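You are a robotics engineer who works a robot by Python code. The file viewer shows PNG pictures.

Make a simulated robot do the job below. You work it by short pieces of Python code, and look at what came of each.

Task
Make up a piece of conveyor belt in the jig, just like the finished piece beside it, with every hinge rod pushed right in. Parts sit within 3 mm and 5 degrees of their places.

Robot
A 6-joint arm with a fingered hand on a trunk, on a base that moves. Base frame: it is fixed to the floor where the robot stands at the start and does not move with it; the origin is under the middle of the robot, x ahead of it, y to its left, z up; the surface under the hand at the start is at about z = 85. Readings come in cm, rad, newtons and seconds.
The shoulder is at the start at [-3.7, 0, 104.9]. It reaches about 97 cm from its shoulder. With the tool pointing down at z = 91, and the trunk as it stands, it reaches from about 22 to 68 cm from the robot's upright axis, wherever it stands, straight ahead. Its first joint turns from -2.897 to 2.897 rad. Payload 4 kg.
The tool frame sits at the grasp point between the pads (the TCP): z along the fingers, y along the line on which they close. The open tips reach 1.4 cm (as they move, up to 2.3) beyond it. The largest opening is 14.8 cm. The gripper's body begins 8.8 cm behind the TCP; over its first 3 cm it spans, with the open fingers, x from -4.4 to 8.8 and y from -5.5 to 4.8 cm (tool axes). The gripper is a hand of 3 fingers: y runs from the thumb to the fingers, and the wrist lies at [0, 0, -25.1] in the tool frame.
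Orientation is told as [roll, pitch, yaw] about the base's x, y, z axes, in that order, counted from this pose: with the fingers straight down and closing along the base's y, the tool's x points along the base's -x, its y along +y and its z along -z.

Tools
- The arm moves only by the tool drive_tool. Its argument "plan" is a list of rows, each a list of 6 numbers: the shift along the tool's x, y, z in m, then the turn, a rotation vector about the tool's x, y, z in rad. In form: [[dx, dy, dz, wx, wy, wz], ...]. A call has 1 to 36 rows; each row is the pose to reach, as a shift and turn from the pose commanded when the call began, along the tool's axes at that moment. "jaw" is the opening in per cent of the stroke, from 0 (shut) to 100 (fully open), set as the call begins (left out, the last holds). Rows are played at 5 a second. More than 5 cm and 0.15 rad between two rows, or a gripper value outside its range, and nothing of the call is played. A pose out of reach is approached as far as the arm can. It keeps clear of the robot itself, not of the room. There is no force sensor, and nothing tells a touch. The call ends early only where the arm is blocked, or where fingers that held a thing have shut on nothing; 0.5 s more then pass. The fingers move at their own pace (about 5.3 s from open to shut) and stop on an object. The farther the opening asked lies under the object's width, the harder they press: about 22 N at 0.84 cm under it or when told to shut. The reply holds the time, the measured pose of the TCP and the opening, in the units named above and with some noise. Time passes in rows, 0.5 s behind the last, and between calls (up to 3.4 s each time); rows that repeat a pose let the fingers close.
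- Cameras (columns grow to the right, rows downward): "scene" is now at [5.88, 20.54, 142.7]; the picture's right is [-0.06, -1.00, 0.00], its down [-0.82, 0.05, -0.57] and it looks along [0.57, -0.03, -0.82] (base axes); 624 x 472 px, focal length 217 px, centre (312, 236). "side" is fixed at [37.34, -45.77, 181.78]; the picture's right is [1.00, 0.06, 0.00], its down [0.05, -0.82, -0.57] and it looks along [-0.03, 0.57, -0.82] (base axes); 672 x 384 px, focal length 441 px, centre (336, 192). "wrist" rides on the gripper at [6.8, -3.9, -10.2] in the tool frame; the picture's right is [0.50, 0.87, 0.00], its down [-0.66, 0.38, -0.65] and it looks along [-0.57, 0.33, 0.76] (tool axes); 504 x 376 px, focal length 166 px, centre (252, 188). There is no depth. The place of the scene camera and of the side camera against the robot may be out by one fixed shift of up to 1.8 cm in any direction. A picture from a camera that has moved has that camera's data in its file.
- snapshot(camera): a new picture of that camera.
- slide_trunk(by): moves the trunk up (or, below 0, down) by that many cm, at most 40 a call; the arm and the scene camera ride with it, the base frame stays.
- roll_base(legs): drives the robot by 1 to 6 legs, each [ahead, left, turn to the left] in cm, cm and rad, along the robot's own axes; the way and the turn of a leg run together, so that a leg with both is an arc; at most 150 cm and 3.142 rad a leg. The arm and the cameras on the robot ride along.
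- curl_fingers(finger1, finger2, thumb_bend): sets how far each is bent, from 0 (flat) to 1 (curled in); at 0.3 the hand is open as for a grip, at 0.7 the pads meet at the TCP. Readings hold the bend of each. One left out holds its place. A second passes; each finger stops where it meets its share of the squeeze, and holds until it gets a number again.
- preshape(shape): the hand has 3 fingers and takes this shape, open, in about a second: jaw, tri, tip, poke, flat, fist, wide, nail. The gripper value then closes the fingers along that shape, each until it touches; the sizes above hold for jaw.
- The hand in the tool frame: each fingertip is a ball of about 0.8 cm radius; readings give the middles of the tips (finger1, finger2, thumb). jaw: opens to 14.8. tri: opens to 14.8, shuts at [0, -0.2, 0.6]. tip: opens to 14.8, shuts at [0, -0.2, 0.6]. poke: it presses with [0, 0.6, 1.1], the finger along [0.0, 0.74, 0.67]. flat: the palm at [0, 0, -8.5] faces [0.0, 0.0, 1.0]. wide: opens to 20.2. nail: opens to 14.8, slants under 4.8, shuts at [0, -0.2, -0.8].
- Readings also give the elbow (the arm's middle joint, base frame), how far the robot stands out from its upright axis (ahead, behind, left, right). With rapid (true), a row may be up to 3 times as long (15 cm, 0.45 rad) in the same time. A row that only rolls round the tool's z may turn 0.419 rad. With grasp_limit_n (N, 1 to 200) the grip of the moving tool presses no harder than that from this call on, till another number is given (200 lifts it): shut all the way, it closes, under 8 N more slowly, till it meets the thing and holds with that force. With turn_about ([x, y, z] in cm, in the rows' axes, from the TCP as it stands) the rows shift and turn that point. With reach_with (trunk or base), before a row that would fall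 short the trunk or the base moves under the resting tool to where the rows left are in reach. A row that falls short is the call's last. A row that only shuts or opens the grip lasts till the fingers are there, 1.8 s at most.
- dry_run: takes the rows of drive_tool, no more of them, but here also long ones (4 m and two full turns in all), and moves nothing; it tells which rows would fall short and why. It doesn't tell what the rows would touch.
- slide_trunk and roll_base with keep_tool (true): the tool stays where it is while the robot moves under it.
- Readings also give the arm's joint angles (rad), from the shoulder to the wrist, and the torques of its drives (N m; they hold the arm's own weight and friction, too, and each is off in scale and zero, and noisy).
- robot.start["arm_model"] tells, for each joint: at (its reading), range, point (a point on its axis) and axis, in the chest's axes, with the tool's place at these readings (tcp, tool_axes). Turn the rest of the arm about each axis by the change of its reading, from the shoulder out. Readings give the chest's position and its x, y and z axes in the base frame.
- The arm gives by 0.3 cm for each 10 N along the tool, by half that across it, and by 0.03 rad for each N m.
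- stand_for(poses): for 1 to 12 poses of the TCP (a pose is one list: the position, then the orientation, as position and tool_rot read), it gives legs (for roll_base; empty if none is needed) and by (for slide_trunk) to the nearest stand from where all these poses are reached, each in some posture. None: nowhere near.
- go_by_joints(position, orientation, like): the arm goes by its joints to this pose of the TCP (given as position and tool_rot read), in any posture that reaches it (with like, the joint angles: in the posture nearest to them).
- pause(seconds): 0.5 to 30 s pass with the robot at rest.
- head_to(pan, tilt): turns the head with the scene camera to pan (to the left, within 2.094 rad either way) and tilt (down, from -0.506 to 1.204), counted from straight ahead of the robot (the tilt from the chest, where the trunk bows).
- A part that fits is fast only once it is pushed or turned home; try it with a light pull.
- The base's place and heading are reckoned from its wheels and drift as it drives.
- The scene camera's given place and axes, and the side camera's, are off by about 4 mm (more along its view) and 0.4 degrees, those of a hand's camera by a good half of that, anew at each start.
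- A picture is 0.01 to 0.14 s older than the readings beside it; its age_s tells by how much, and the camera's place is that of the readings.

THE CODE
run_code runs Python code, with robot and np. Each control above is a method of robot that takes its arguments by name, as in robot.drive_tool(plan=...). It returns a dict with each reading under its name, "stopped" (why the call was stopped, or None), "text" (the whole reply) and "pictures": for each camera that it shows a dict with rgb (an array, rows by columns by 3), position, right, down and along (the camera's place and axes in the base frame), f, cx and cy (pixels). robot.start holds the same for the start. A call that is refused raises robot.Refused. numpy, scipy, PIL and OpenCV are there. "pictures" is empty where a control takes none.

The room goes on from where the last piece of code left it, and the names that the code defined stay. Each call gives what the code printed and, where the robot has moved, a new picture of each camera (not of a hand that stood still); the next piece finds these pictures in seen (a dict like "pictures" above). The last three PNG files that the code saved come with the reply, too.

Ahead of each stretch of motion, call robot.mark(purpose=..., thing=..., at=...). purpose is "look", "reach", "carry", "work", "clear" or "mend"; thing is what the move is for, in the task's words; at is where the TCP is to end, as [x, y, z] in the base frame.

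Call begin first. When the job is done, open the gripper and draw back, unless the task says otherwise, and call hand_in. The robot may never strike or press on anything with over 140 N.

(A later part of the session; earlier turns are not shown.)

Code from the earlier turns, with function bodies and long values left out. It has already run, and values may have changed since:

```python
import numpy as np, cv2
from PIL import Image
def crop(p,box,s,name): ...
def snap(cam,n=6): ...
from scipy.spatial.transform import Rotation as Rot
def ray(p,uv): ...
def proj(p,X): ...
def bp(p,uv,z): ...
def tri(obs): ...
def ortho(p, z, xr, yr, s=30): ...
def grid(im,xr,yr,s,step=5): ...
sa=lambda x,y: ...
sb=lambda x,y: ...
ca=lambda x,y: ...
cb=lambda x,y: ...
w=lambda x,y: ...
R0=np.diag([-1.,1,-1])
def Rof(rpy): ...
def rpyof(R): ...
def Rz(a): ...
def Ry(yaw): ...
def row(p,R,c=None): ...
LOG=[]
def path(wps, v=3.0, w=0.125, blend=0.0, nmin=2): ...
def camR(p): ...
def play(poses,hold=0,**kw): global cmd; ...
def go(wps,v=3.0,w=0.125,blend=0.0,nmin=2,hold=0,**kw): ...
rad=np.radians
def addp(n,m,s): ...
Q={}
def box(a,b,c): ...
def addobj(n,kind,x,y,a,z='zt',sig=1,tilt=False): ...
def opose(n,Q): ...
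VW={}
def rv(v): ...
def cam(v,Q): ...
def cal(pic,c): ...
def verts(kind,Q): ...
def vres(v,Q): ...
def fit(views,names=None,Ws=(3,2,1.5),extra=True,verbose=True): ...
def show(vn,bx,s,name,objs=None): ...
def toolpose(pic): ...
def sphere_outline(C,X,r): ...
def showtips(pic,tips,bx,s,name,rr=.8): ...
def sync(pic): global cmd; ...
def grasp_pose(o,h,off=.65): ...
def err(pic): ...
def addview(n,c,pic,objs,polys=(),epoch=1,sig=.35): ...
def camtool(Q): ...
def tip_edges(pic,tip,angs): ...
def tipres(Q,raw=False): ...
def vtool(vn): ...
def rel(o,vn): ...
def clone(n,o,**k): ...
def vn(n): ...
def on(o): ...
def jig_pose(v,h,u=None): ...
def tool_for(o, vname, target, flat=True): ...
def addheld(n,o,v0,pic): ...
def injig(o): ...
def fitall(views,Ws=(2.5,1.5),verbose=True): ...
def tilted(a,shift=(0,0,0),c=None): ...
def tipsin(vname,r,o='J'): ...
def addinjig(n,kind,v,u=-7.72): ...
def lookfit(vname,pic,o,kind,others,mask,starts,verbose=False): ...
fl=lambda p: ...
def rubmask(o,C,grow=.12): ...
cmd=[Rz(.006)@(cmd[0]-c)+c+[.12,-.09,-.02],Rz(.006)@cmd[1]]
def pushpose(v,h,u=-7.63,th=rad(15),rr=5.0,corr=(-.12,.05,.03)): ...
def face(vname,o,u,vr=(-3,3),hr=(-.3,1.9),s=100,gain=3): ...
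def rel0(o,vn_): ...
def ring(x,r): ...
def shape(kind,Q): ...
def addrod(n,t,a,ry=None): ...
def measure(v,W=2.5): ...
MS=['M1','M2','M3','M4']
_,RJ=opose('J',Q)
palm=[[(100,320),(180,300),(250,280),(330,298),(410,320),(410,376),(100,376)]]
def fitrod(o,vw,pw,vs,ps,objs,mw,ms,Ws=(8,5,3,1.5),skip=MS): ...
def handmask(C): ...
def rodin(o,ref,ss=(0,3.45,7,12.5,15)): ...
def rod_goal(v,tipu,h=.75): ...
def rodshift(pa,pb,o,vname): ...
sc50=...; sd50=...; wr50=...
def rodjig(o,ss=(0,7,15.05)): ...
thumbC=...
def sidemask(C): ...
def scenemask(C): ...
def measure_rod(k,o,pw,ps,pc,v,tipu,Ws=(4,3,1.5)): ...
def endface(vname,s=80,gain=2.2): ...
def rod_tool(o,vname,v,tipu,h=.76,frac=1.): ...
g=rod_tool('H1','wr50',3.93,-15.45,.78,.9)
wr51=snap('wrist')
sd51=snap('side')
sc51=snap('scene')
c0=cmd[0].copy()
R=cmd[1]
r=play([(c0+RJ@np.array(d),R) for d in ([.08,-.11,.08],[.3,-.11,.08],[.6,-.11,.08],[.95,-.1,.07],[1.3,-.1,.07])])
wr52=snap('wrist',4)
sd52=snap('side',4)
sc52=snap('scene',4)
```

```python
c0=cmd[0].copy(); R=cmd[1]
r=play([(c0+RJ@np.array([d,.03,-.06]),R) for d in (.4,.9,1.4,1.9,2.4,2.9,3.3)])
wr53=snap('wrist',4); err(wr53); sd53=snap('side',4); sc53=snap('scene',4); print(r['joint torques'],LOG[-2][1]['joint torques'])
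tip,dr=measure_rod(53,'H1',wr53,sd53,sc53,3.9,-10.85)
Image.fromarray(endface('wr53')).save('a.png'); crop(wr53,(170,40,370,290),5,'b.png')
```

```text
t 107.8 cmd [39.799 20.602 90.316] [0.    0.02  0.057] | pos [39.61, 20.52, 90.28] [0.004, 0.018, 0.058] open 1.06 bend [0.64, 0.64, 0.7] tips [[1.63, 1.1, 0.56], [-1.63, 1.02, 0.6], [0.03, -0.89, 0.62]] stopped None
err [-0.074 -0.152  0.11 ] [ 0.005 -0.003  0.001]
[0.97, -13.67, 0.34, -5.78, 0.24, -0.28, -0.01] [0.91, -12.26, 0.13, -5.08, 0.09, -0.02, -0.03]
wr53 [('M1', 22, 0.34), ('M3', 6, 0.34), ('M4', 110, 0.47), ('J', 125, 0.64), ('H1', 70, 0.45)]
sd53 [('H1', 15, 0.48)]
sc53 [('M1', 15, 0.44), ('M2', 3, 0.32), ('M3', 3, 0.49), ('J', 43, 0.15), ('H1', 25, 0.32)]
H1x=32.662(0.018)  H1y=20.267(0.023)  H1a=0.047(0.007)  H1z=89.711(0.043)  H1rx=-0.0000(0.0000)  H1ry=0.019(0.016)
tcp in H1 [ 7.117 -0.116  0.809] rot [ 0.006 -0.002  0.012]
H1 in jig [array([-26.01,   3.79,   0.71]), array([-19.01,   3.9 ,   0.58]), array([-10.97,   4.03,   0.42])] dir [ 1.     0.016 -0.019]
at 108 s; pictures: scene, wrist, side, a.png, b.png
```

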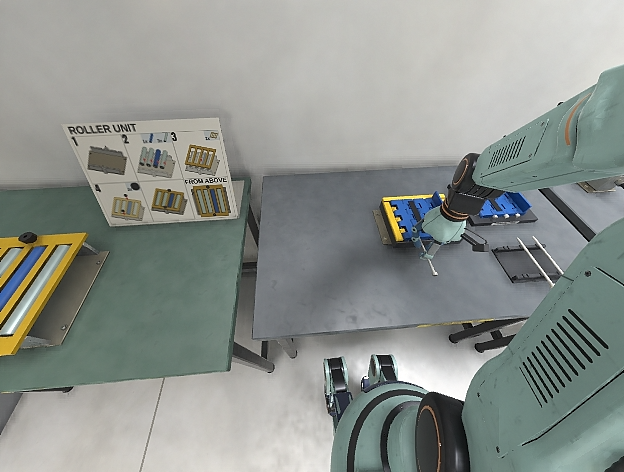

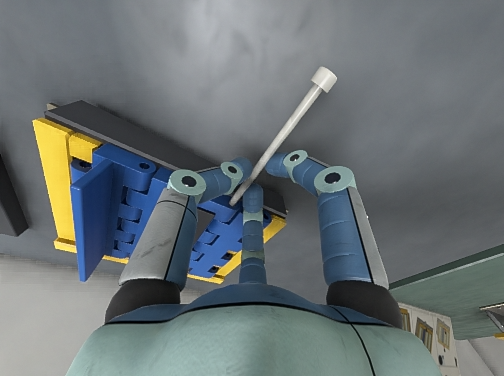

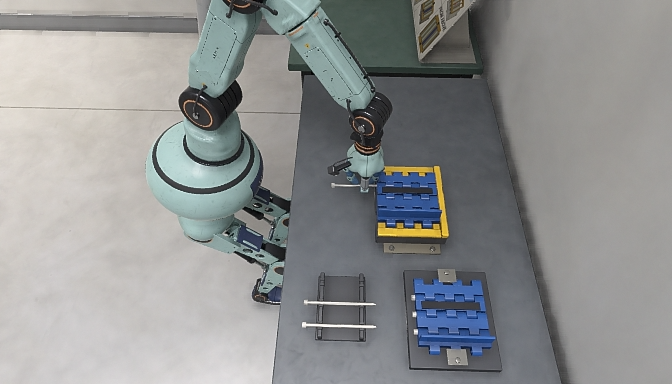

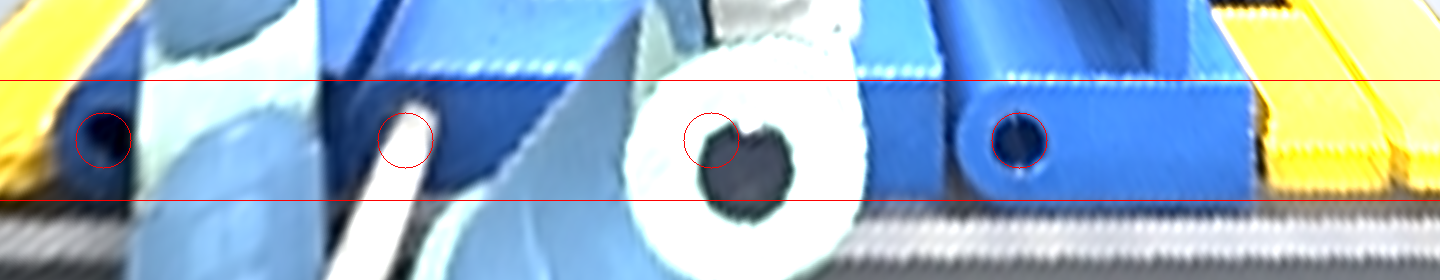

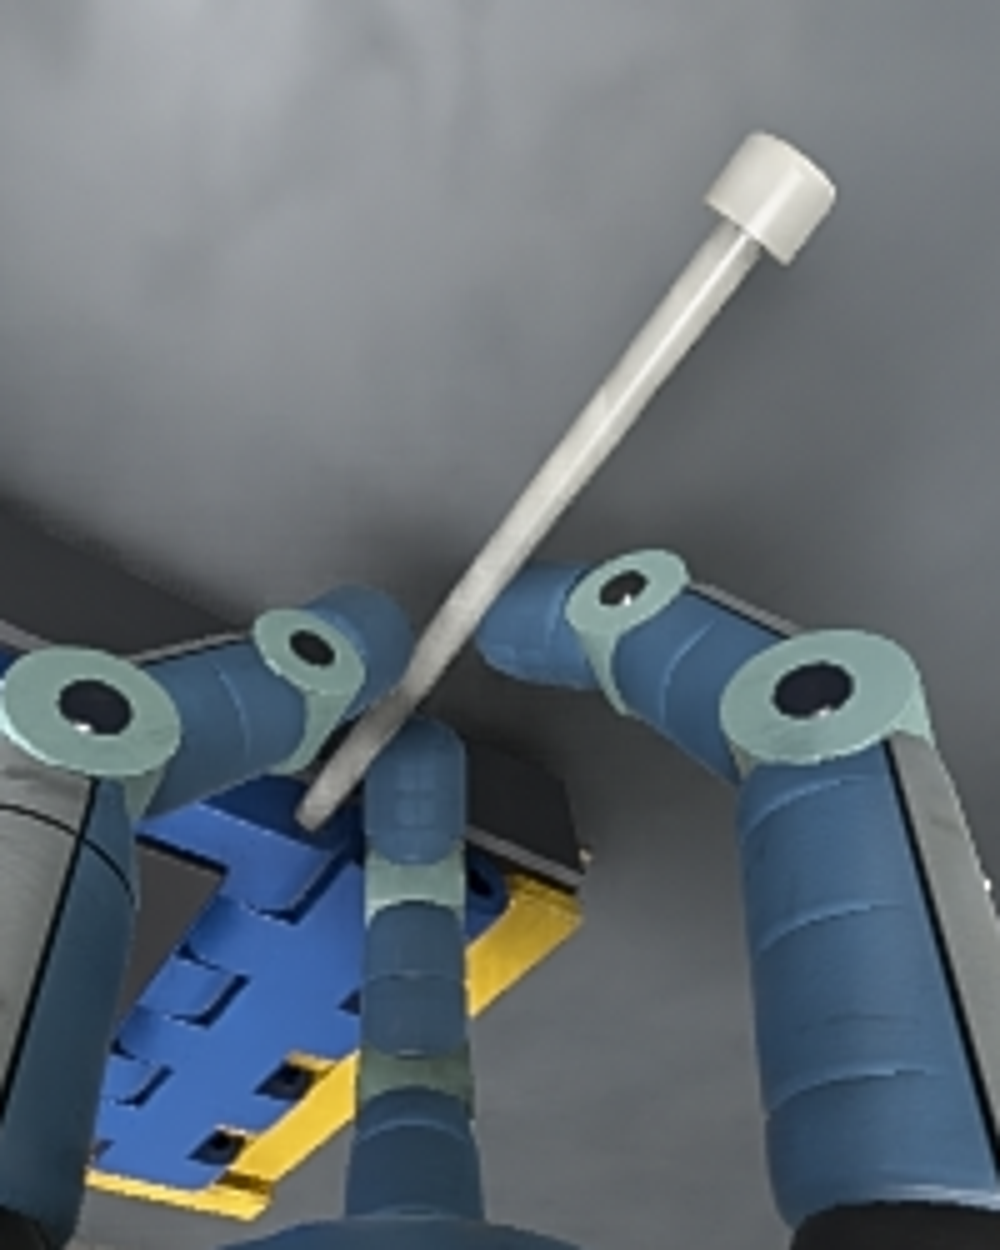

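```python
RP=Rot.from_rotvec(RJ[:,1]*rad(-22)).as_matrix()@RJ@R0
F2=np.array([-.62,.33,.58])
def poke(u,v,h=.72,corr=(0,0.03,-.06)): return jig_pose(v,h,u)[0]-RP@F2+corr,RP
print(RP[:,2])
robot.mark(purpose='clear',thing='first hinge rod',at=fl(cmd[0]+[-.5,.25,2.2]))
r=play([(cmd[0]+d,cmd[1]) for d in ([0,0,0],[0,0.05,0],[0,.2,.1],[-.1,.25,1.0],[-.5,.25,2.2])],jaw=17)
robot.mark(purpose='reach',thing='first hinge rod',at=fl(poke(-28.2,3.88)[0]))
r=go([poke(-28.0,3.88,3.2),poke(-28.8,3.88,1.7),poke(-28.3,3.88,.68)],v=2,w=.1,blend=.3,jaw=0,grasp_limit_n=200)
wr54=snap('wrist',4); err(wr54); sd54=snap('side',4); sc54=snap('scene',4); print(r['joint torques'])
crop(wr54,(130,100,370,300),5,'a.png'); crop(sd54,(280,140,420,240),9,'b.png'); crop(sc54,(380,200,500,310),9,'c.png')
```

```text
[ 0.374  0.012 -0.927]
t 109.3 cmd [39.299 20.852 92.516] [0.    0.02  0.057] | pos [39.31, 20.78, 92.46] [0.004, 0.018, 0.058] open 2.64 bend [0.63, 0.62, 0.63] tips [[1.89, 1.1, 0.59], [-1.99, 1.27, 0.66], [0.02, -2.14, 0.63]] stopped None
t 111.0 cmd [29.59  19.966 89.927] [ 0.    -0.384  0.031] | pos [30.72, 19.96, 92.73] [0.002, -0.35, 0.033] open 0.01 bend [0.69, 0.7, 0.7] tips [[0.72, 0.49, 0.74], [-0.77, 0.46, 0.72], [0.08, -0.63, 0.72]] stopped None
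  !! out of reach, approached as far as the arm can: row 7 (row 7: joint 3 at its end (1 is at the shoulder); short by 1.7 cm and 0.035 rad)
err [ 1.328 -0.086  2.788] [0.001 0.032 0.002]
[0.73, -6.13, 0.27, -5.32, 0.14, -0.15, 0.0]
at 111 s; pictures: scene, wrist, side, a.png, b.png, c.png
```

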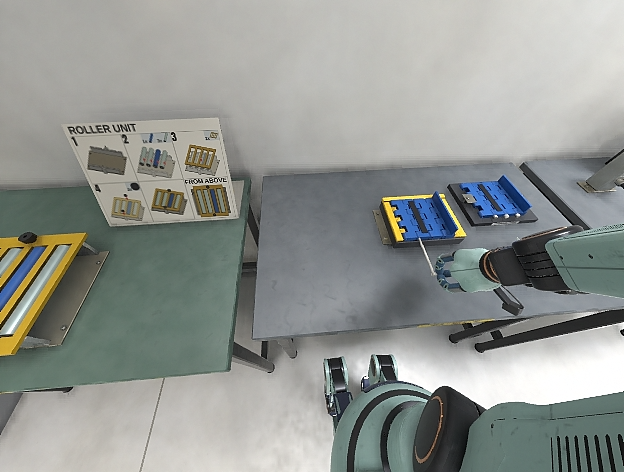

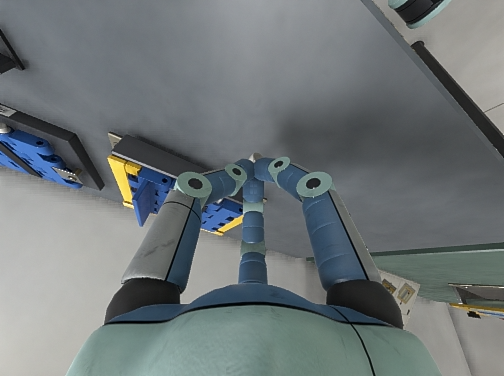

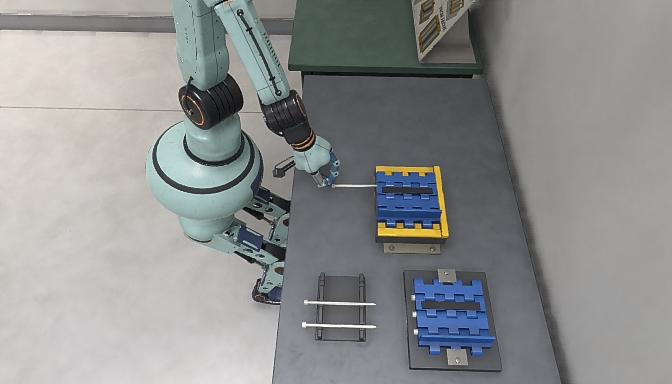

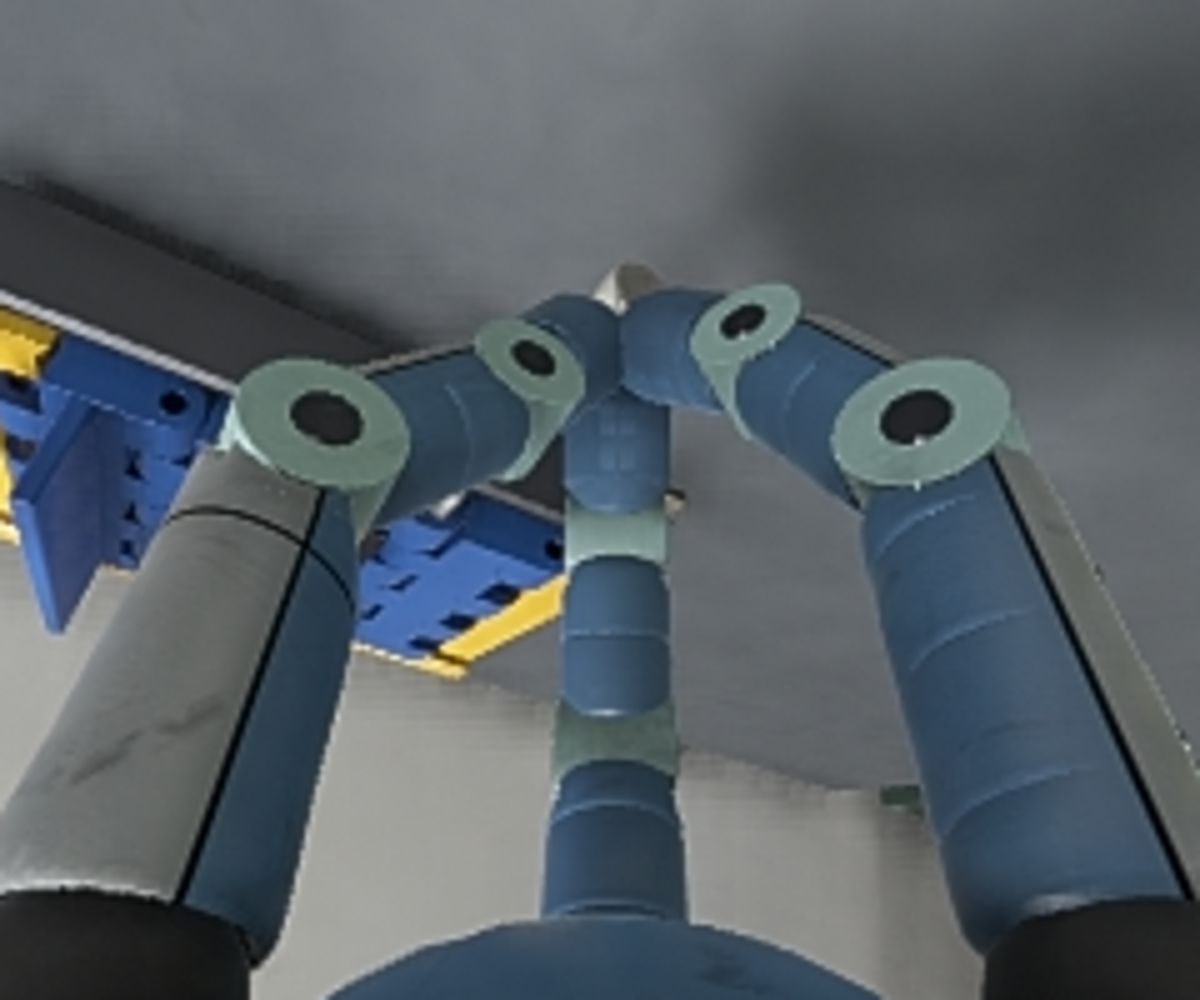

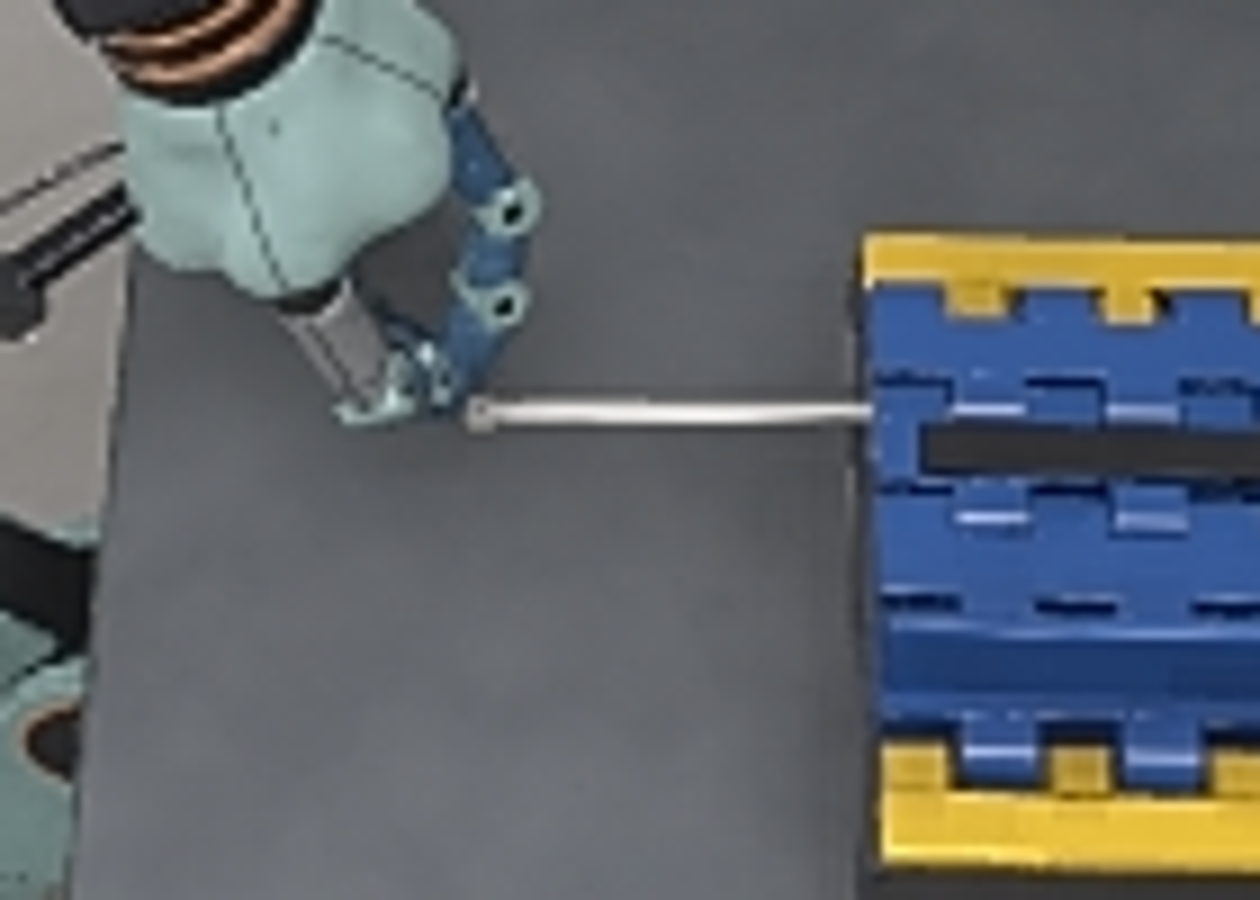

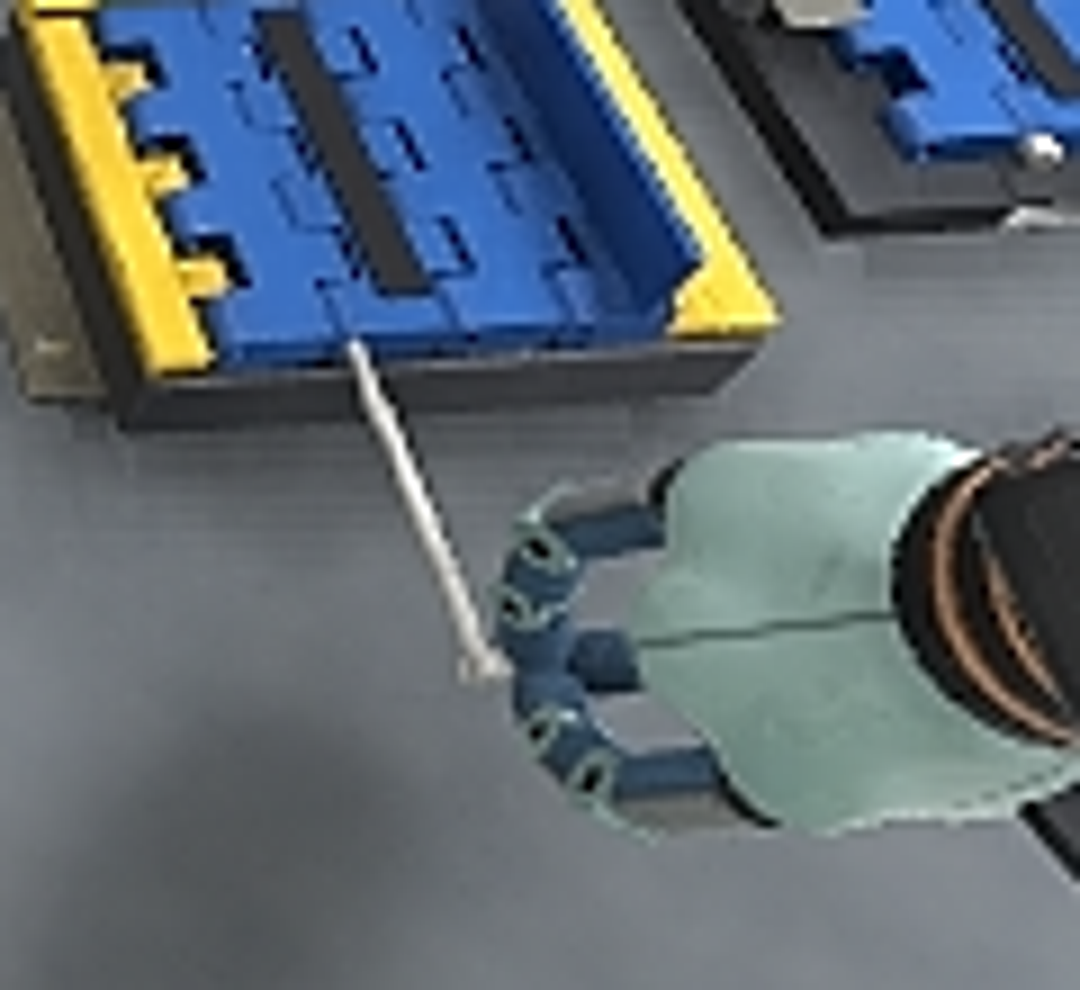

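```python
cmd=[(np.array(r['position'])+toolpose(wr54)[0])/2,Rof(r['tool_rot'])]
d=robot.dry_run(plan=[[0,0,0,0,0,0]]); ft=np.array(d['fingertips at the last pose, as now bent (base frame)']); print(d['text'])
print(cmd[0],(ft-np.array(r['fingertips'])@cmd[1].T).mean(0),r['joint angles'])
def free_rod(k,o,ps,pc,v,tipu,ry=-.03,masks=True):
    t=rod_goal(v,tipu)[0]; t[2]+=ry*(-15.2-(tipu-15)); addrod(o,t,Q['Ja'],ry)
    def m(C): return [cv2.convexHull(proj(C,np.r_[box((-1.2,1.5),(-1.5,1.2),(1.2,)),box((-4.5,4.5),(-5,3.5),(-4,-30))]@cmd[1].T+cmd[0]).astype(np.float32))[:,0]] if masks else []
    addview(f'sd{k}','s',ps,[o],m(cal(ps,'s'))); addview(f'sc{k}','c',pc,[o]+MS+['J'],m(cal(pc,'c')))
    fit([f'sd{k}',f'sc{k}'],vn(f'sc{k}')+on(o),Ws=(4,3,1.5),extra=False); rodjig(o,(-.82,0,5,10.8))
free_rod(54,'H1',sd54,sc54,3.88,-10.95)
show('sd54',(300,165,400,205),12,'a.png'); show('sc54',(405,230,465,290),12,'b.png')
def RPf(deg): return Rot.from_rotvec(RJ[:,1]*rad(-deg)).as_matrix()@RJ@R0
F2=np.array([-.7,.4,.65])
def poke(u,v,h,deg,corr=(0,0,0)): R=RPf(deg); return jig_pose(v,h,u)[0]-R@F2+corr,R
for deg in (14,10,6):
    print(deg,robot.dry_run(plan=[row(*poke(-28.5,3.88,2.6,deg)),row(*poke(-28.5,3.88,.3,deg))])['text'])
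```

```text
every row is in reach
fingertips at the last pose, as now bent (base frame): [[30.3, 20.4, 91.6], [31.6, 20.5, 92.1], [31.0, 19.3, 91.9]]
[30.819 19.92  92.722] [30.731 19.951 92.553] [0.649, -0.169, 0.0, 2.559, 0.81, 0.449, -2.936]
sd54 [('H1', 54, 0.3)]
sc54 [('M1', 16, 0.5), ('M2', 4, 0.07), ('M3', 6, 0.26), ('M4', 31, 0.36), ('J', 71, 0.23), ('H1', 48, 0.41)]
H1x=33.058(0.080)  H1y=20.318(0.032)  H1a=0.038(0.005)  H1z=89.345(0.046)  H1rx=0.0000(0.0000)  H1ry=-0.033(0.007)
H1 in jig [array([-26.43,   3.82,   0.32]), array([-25.61,   3.82,   0.34]), array([-20.62,   3.86,   0.51]), array([-14.82,   3.89,   0.7 ])] dir [0.999 0.006 0.033]
14 every row is in reach
fingertips at the last pose, as now bent (base frame): [[28.7, 20.3, 88.7], [30.1, 20.4, 89.1], [29.4, 19.3, 88.9]]
10 every row is in reach
fingertips at the last pose, as now bent (base frame): [[28.7, 20.3, 88.8], [30.1, 20.4, 89.1], [29.4, 19.3, 88.9]]
6 every row is in reach
fingertips at the last pose, as now bent (base frame): [[28.7, 20.3, 88.9], [30.1, 20.4, 89.1], [29.4, 19.3, 89.0]]
at 111 s; pictures: scene, wrist, side, a.png, b.png
```

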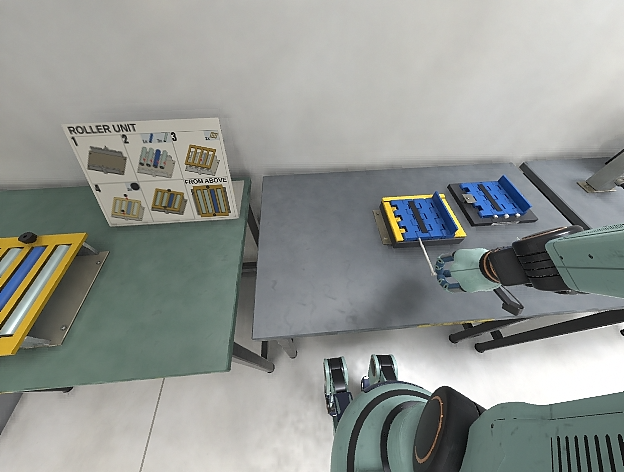

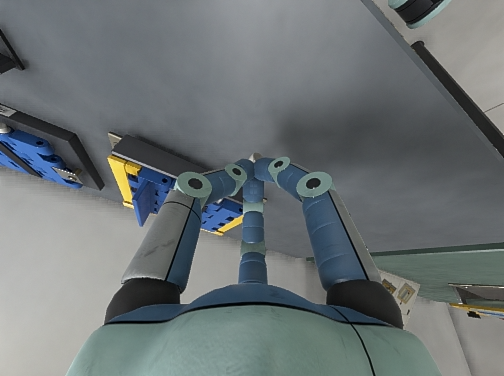

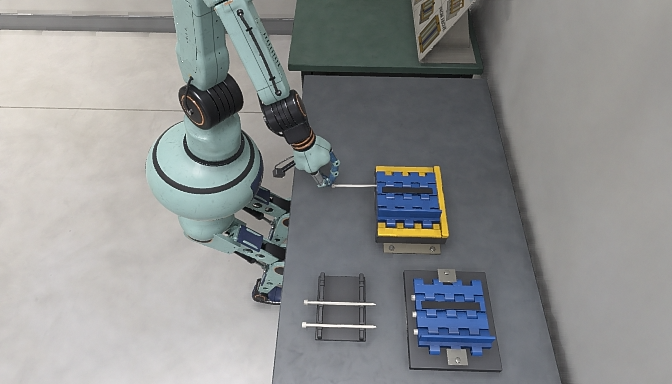

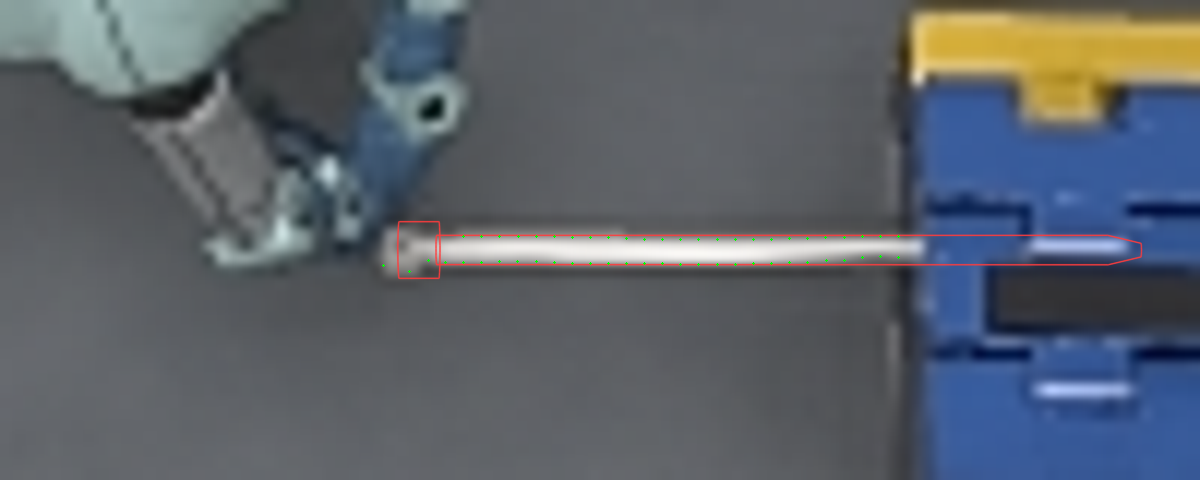

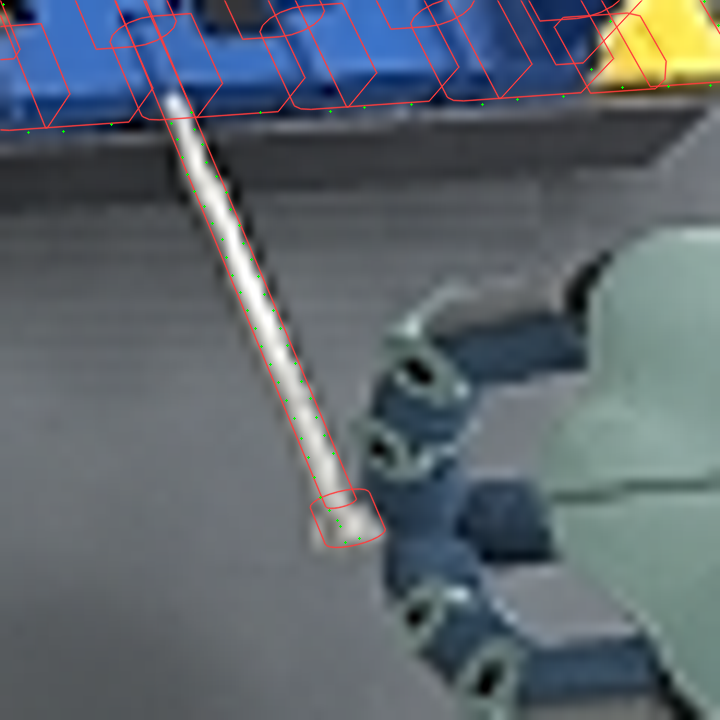

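```python
cmd[0]=np.array([30.75,19.94,92.6])
r=go([poke(-28.4,3.85,2.0,12),poke(-28.15,3.85,.3,12)],v=1,w=.08,blend=.4)
print(r['joint angles'],r['joint torques'])
wr55=snap('wrist',4); err(wr55); sd55=snap('side',4); sc55=snap('scene',4)
fing0c=[[(170,178),(184,169),(204,171),(226,161),(244,156),(262,155),(288,154),(312,168),(335,180),(402,320),(320,300),(296,205),(268,195),(270,290),(238,290),(240,200),(207,210),(200,240),(186,300),(100,320),(130,250)]]
def locate(k,pw):
    addview(f'wr{k}','w',pw,MS+['J'],fing0c+palm+rubmask('M2',cal(pw,'w'),.25)); fit([f'wr{k}'],vn(f'wr{k}'),Ws=(3,2,1.5),extra=False,verbose=False); tipsin(f'wr{k}',r); print('true-cmd',vtool(f'wr{k}')[0]-cmd[0])
locate(55,wr55)
crop(wr55,(130,100,370,300),5,'a.png'); crop(sd55,(280,140,420,240),9,'b.png'); crop(sc55,(380,200,500,310),9,'c.png')
```

```text
t 112.7 cmd [29.715 19.84  89.791] [-0.    -0.209  0.031] | pos [29.68, 19.8, 89.81] [0.001, -0.209, 0.032] open 0.01 bend [0.7, 0.7, 0.7] tips [[0.64, 0.45, 0.58], [-0.61, 0.37, 0.73], [-0.03, -0.52, 0.57]] stopped None
[0.585, -0.075, 0.0, 2.525, 0.55, 0.422, -2.66] [1.05, -8.23, 0.39, -4.35, 0.19, -0.22, -0.03]
err [-0.057 -0.009  0.037] [-0.    -0.     0.002]
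tips in J [[-29.426   3.871   0.106]
 [-28.172   3.792   0.218]
 [-28.771   2.901   0.253]]
true-cmd [ 0.051 -0.028  0.015]
at 113 s; pictures: scene, wrist, side, a.png, b.png, c.png
```

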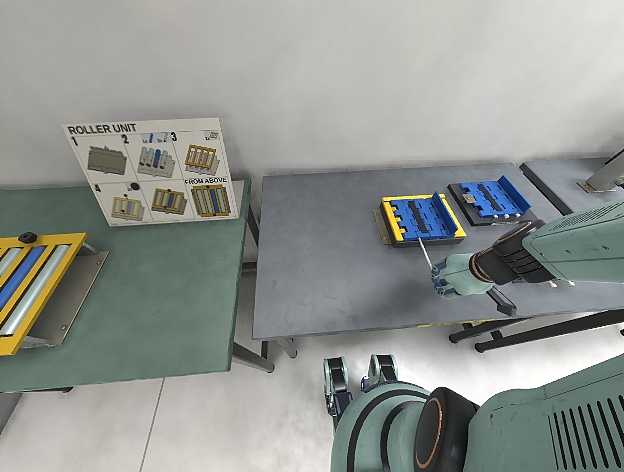

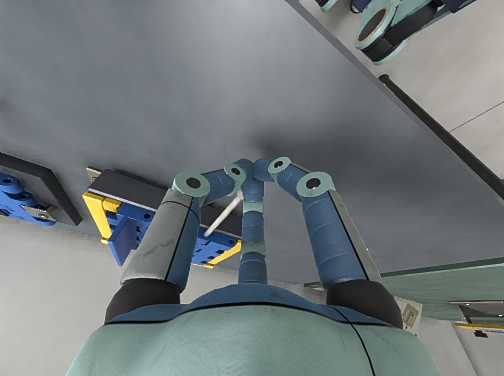

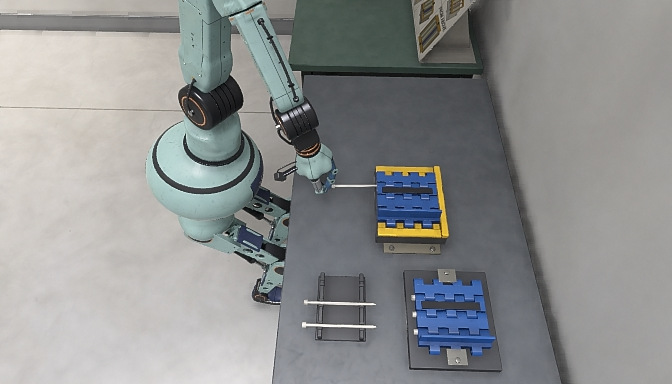

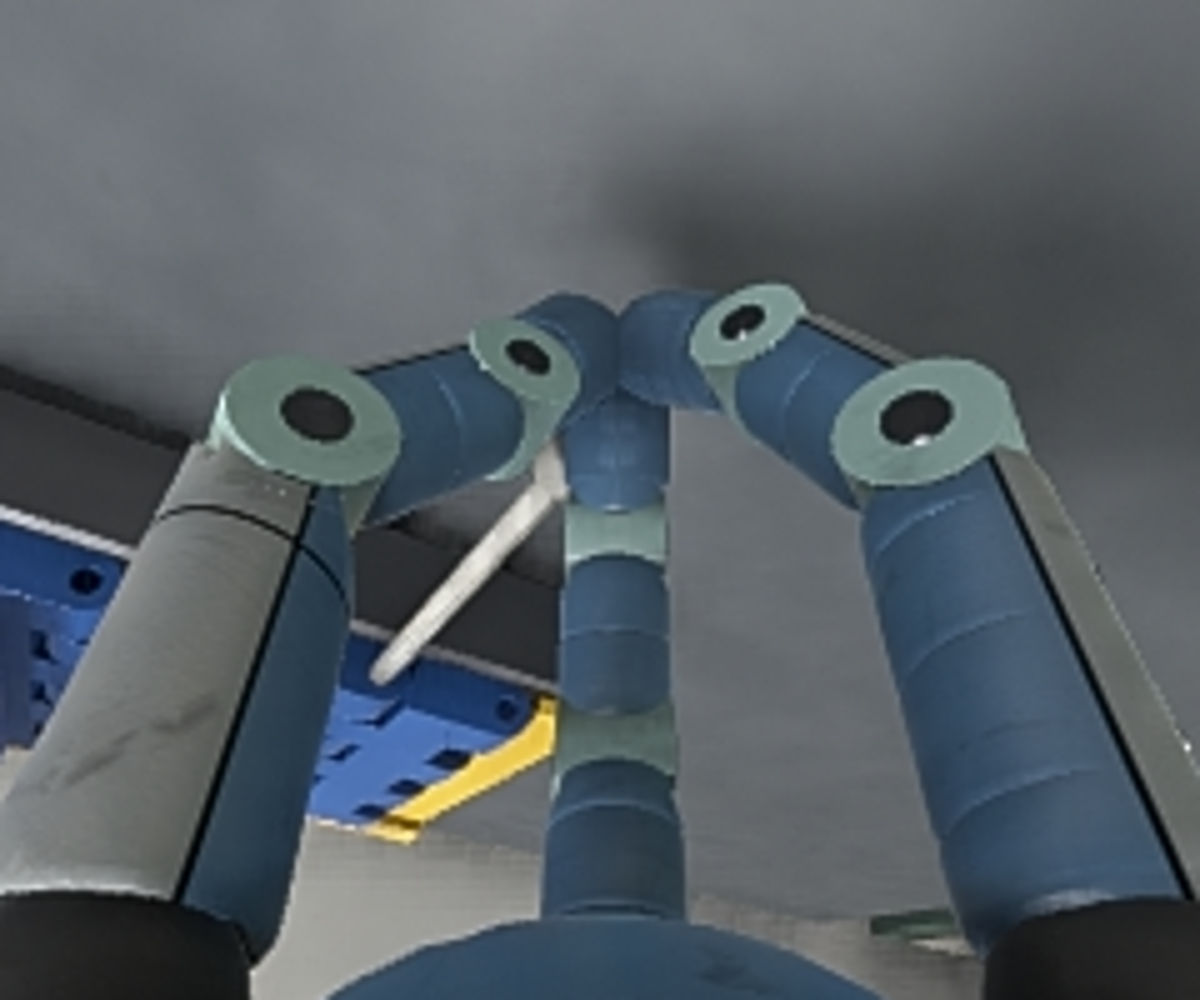

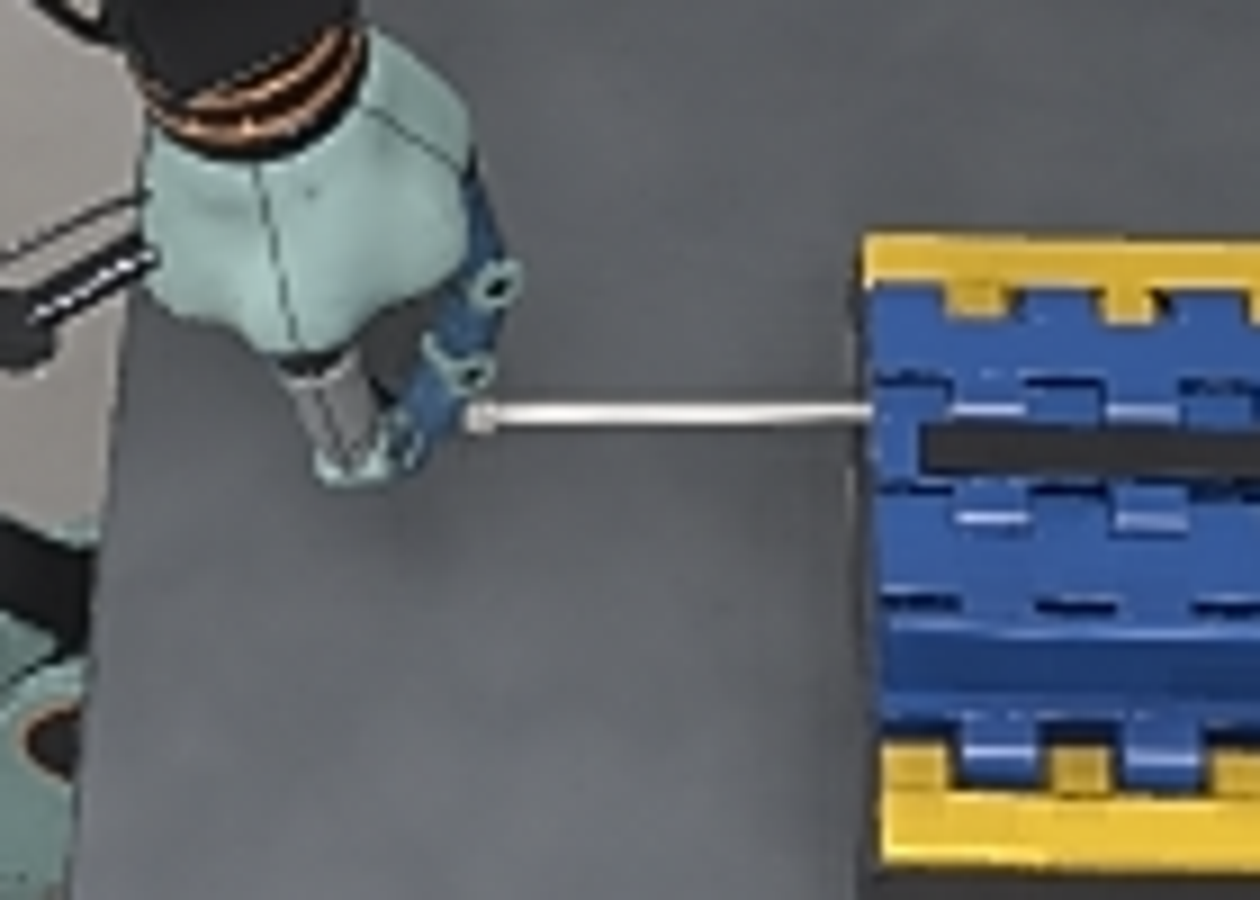

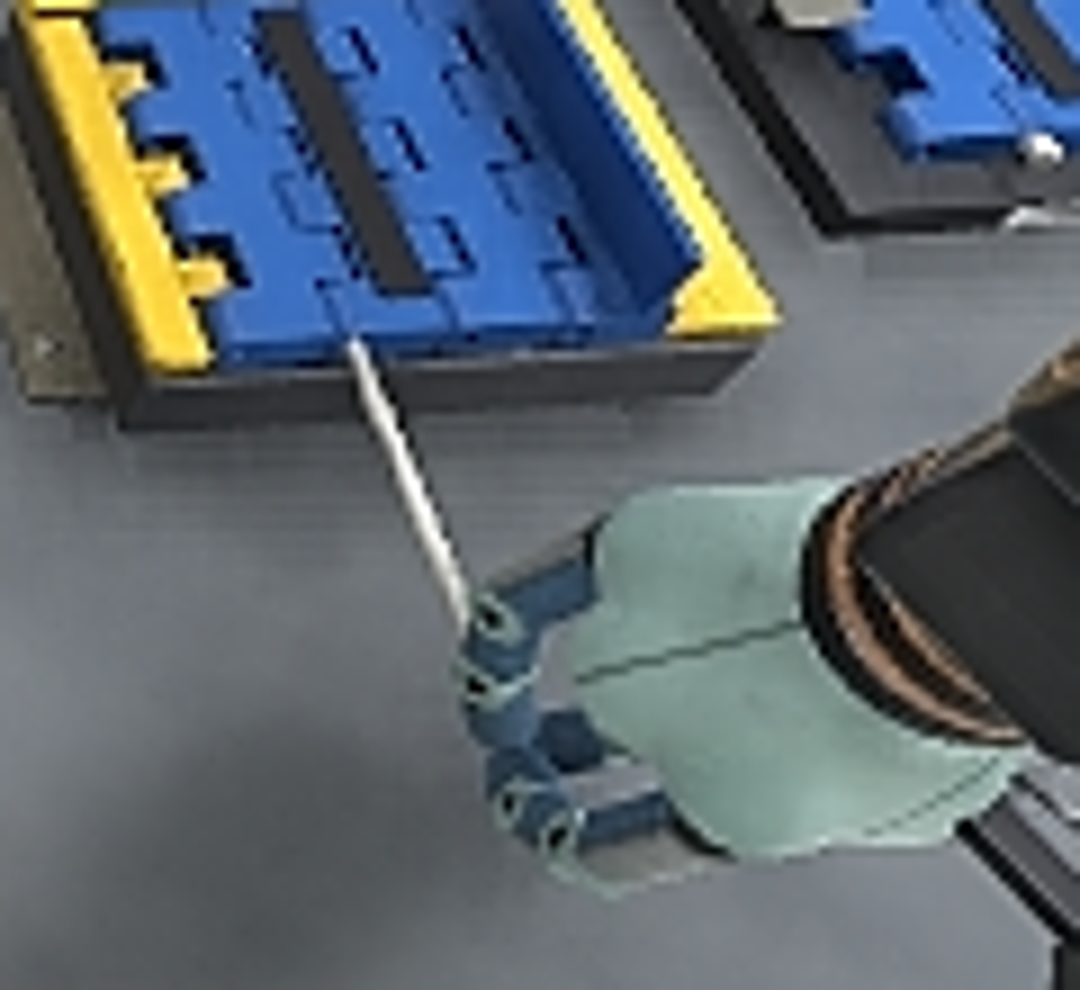

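```python
def pushrows(u0,u1,v0,v1,step=.7,h0=.42,ustart=-27.7):
    n=int(np.ceil(abs(u1-u0)/step)); out=[]
    for u in np.linspace(u0,u1,n+1)[1:]:
        f=np.clip((u-ustart)/4,0,1); f2=np.clip((u-ustart)/7,0,1)
        out.append(poke(u,v0+(v1-v0)*f,h0+(.76-h0)*f,12+9*f2))
    return out
robot.mark(purpose='work',thing='first hinge rod',at=fl(poke(-16.8,3.93,.76,21)[0]))
P=pushrows(-28.15,-23.2,3.88,3.95)
print(robot.dry_run(plan=[row(*a) for a in P+pushrows(-23.2,-16,3.88,3.95)])['text'])
r=play(P); print(r['joint angles'],r['joint torques'])
wr56=snap('wrist',4); err(wr56); sd56=snap('side',4); sc56=snap('scene',4); locate(56,wr56)
crop(wr56,(100,100,370,300),5,'a.png'); crop(sd56,(310,140,450,250),9,'b.png'); Image.fromarray(endface('wr56')).save('c.png')
```

```text
every row is in reach
fingertips at the last pose, as now bent (base frame): [[41.3, 20.7, 89.3], [42.6, 20.7, 89.6], [42.0, 19.7, 89.5]]
t 114.8 cmd [34.614 20.092 90.166] [ 0.    -0.31   0.031] | pos [34.46, 19.97, 90.16] [-0.004, -0.31, 0.035] open 0.01 bend [0.7, 0.7, 0.7] tips [[0.64, 0.45, 0.58], [-0.56, 0.53, 0.63], [0.04, -0.69, 0.59]] stopped None
[0.534, -0.028, 0.0, 2.47, 0.757, 0.365, -2.805] [0.67, -9.44, 0.06, -4.95, 0.09, -0.26, 0.02]
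err [ 0.053 -0.114  0.05 ] [-0.002 -0.     0.001]
tips in J [[-24.521   3.89    0.366]
 [-23.363   3.973   0.683]
 [-23.944   2.752   0.541]]
true-cmd [-0.019 -0.108 -0.051]
at 115 s; pictures: scene, wrist, side, a.png, b.png, c.png
```

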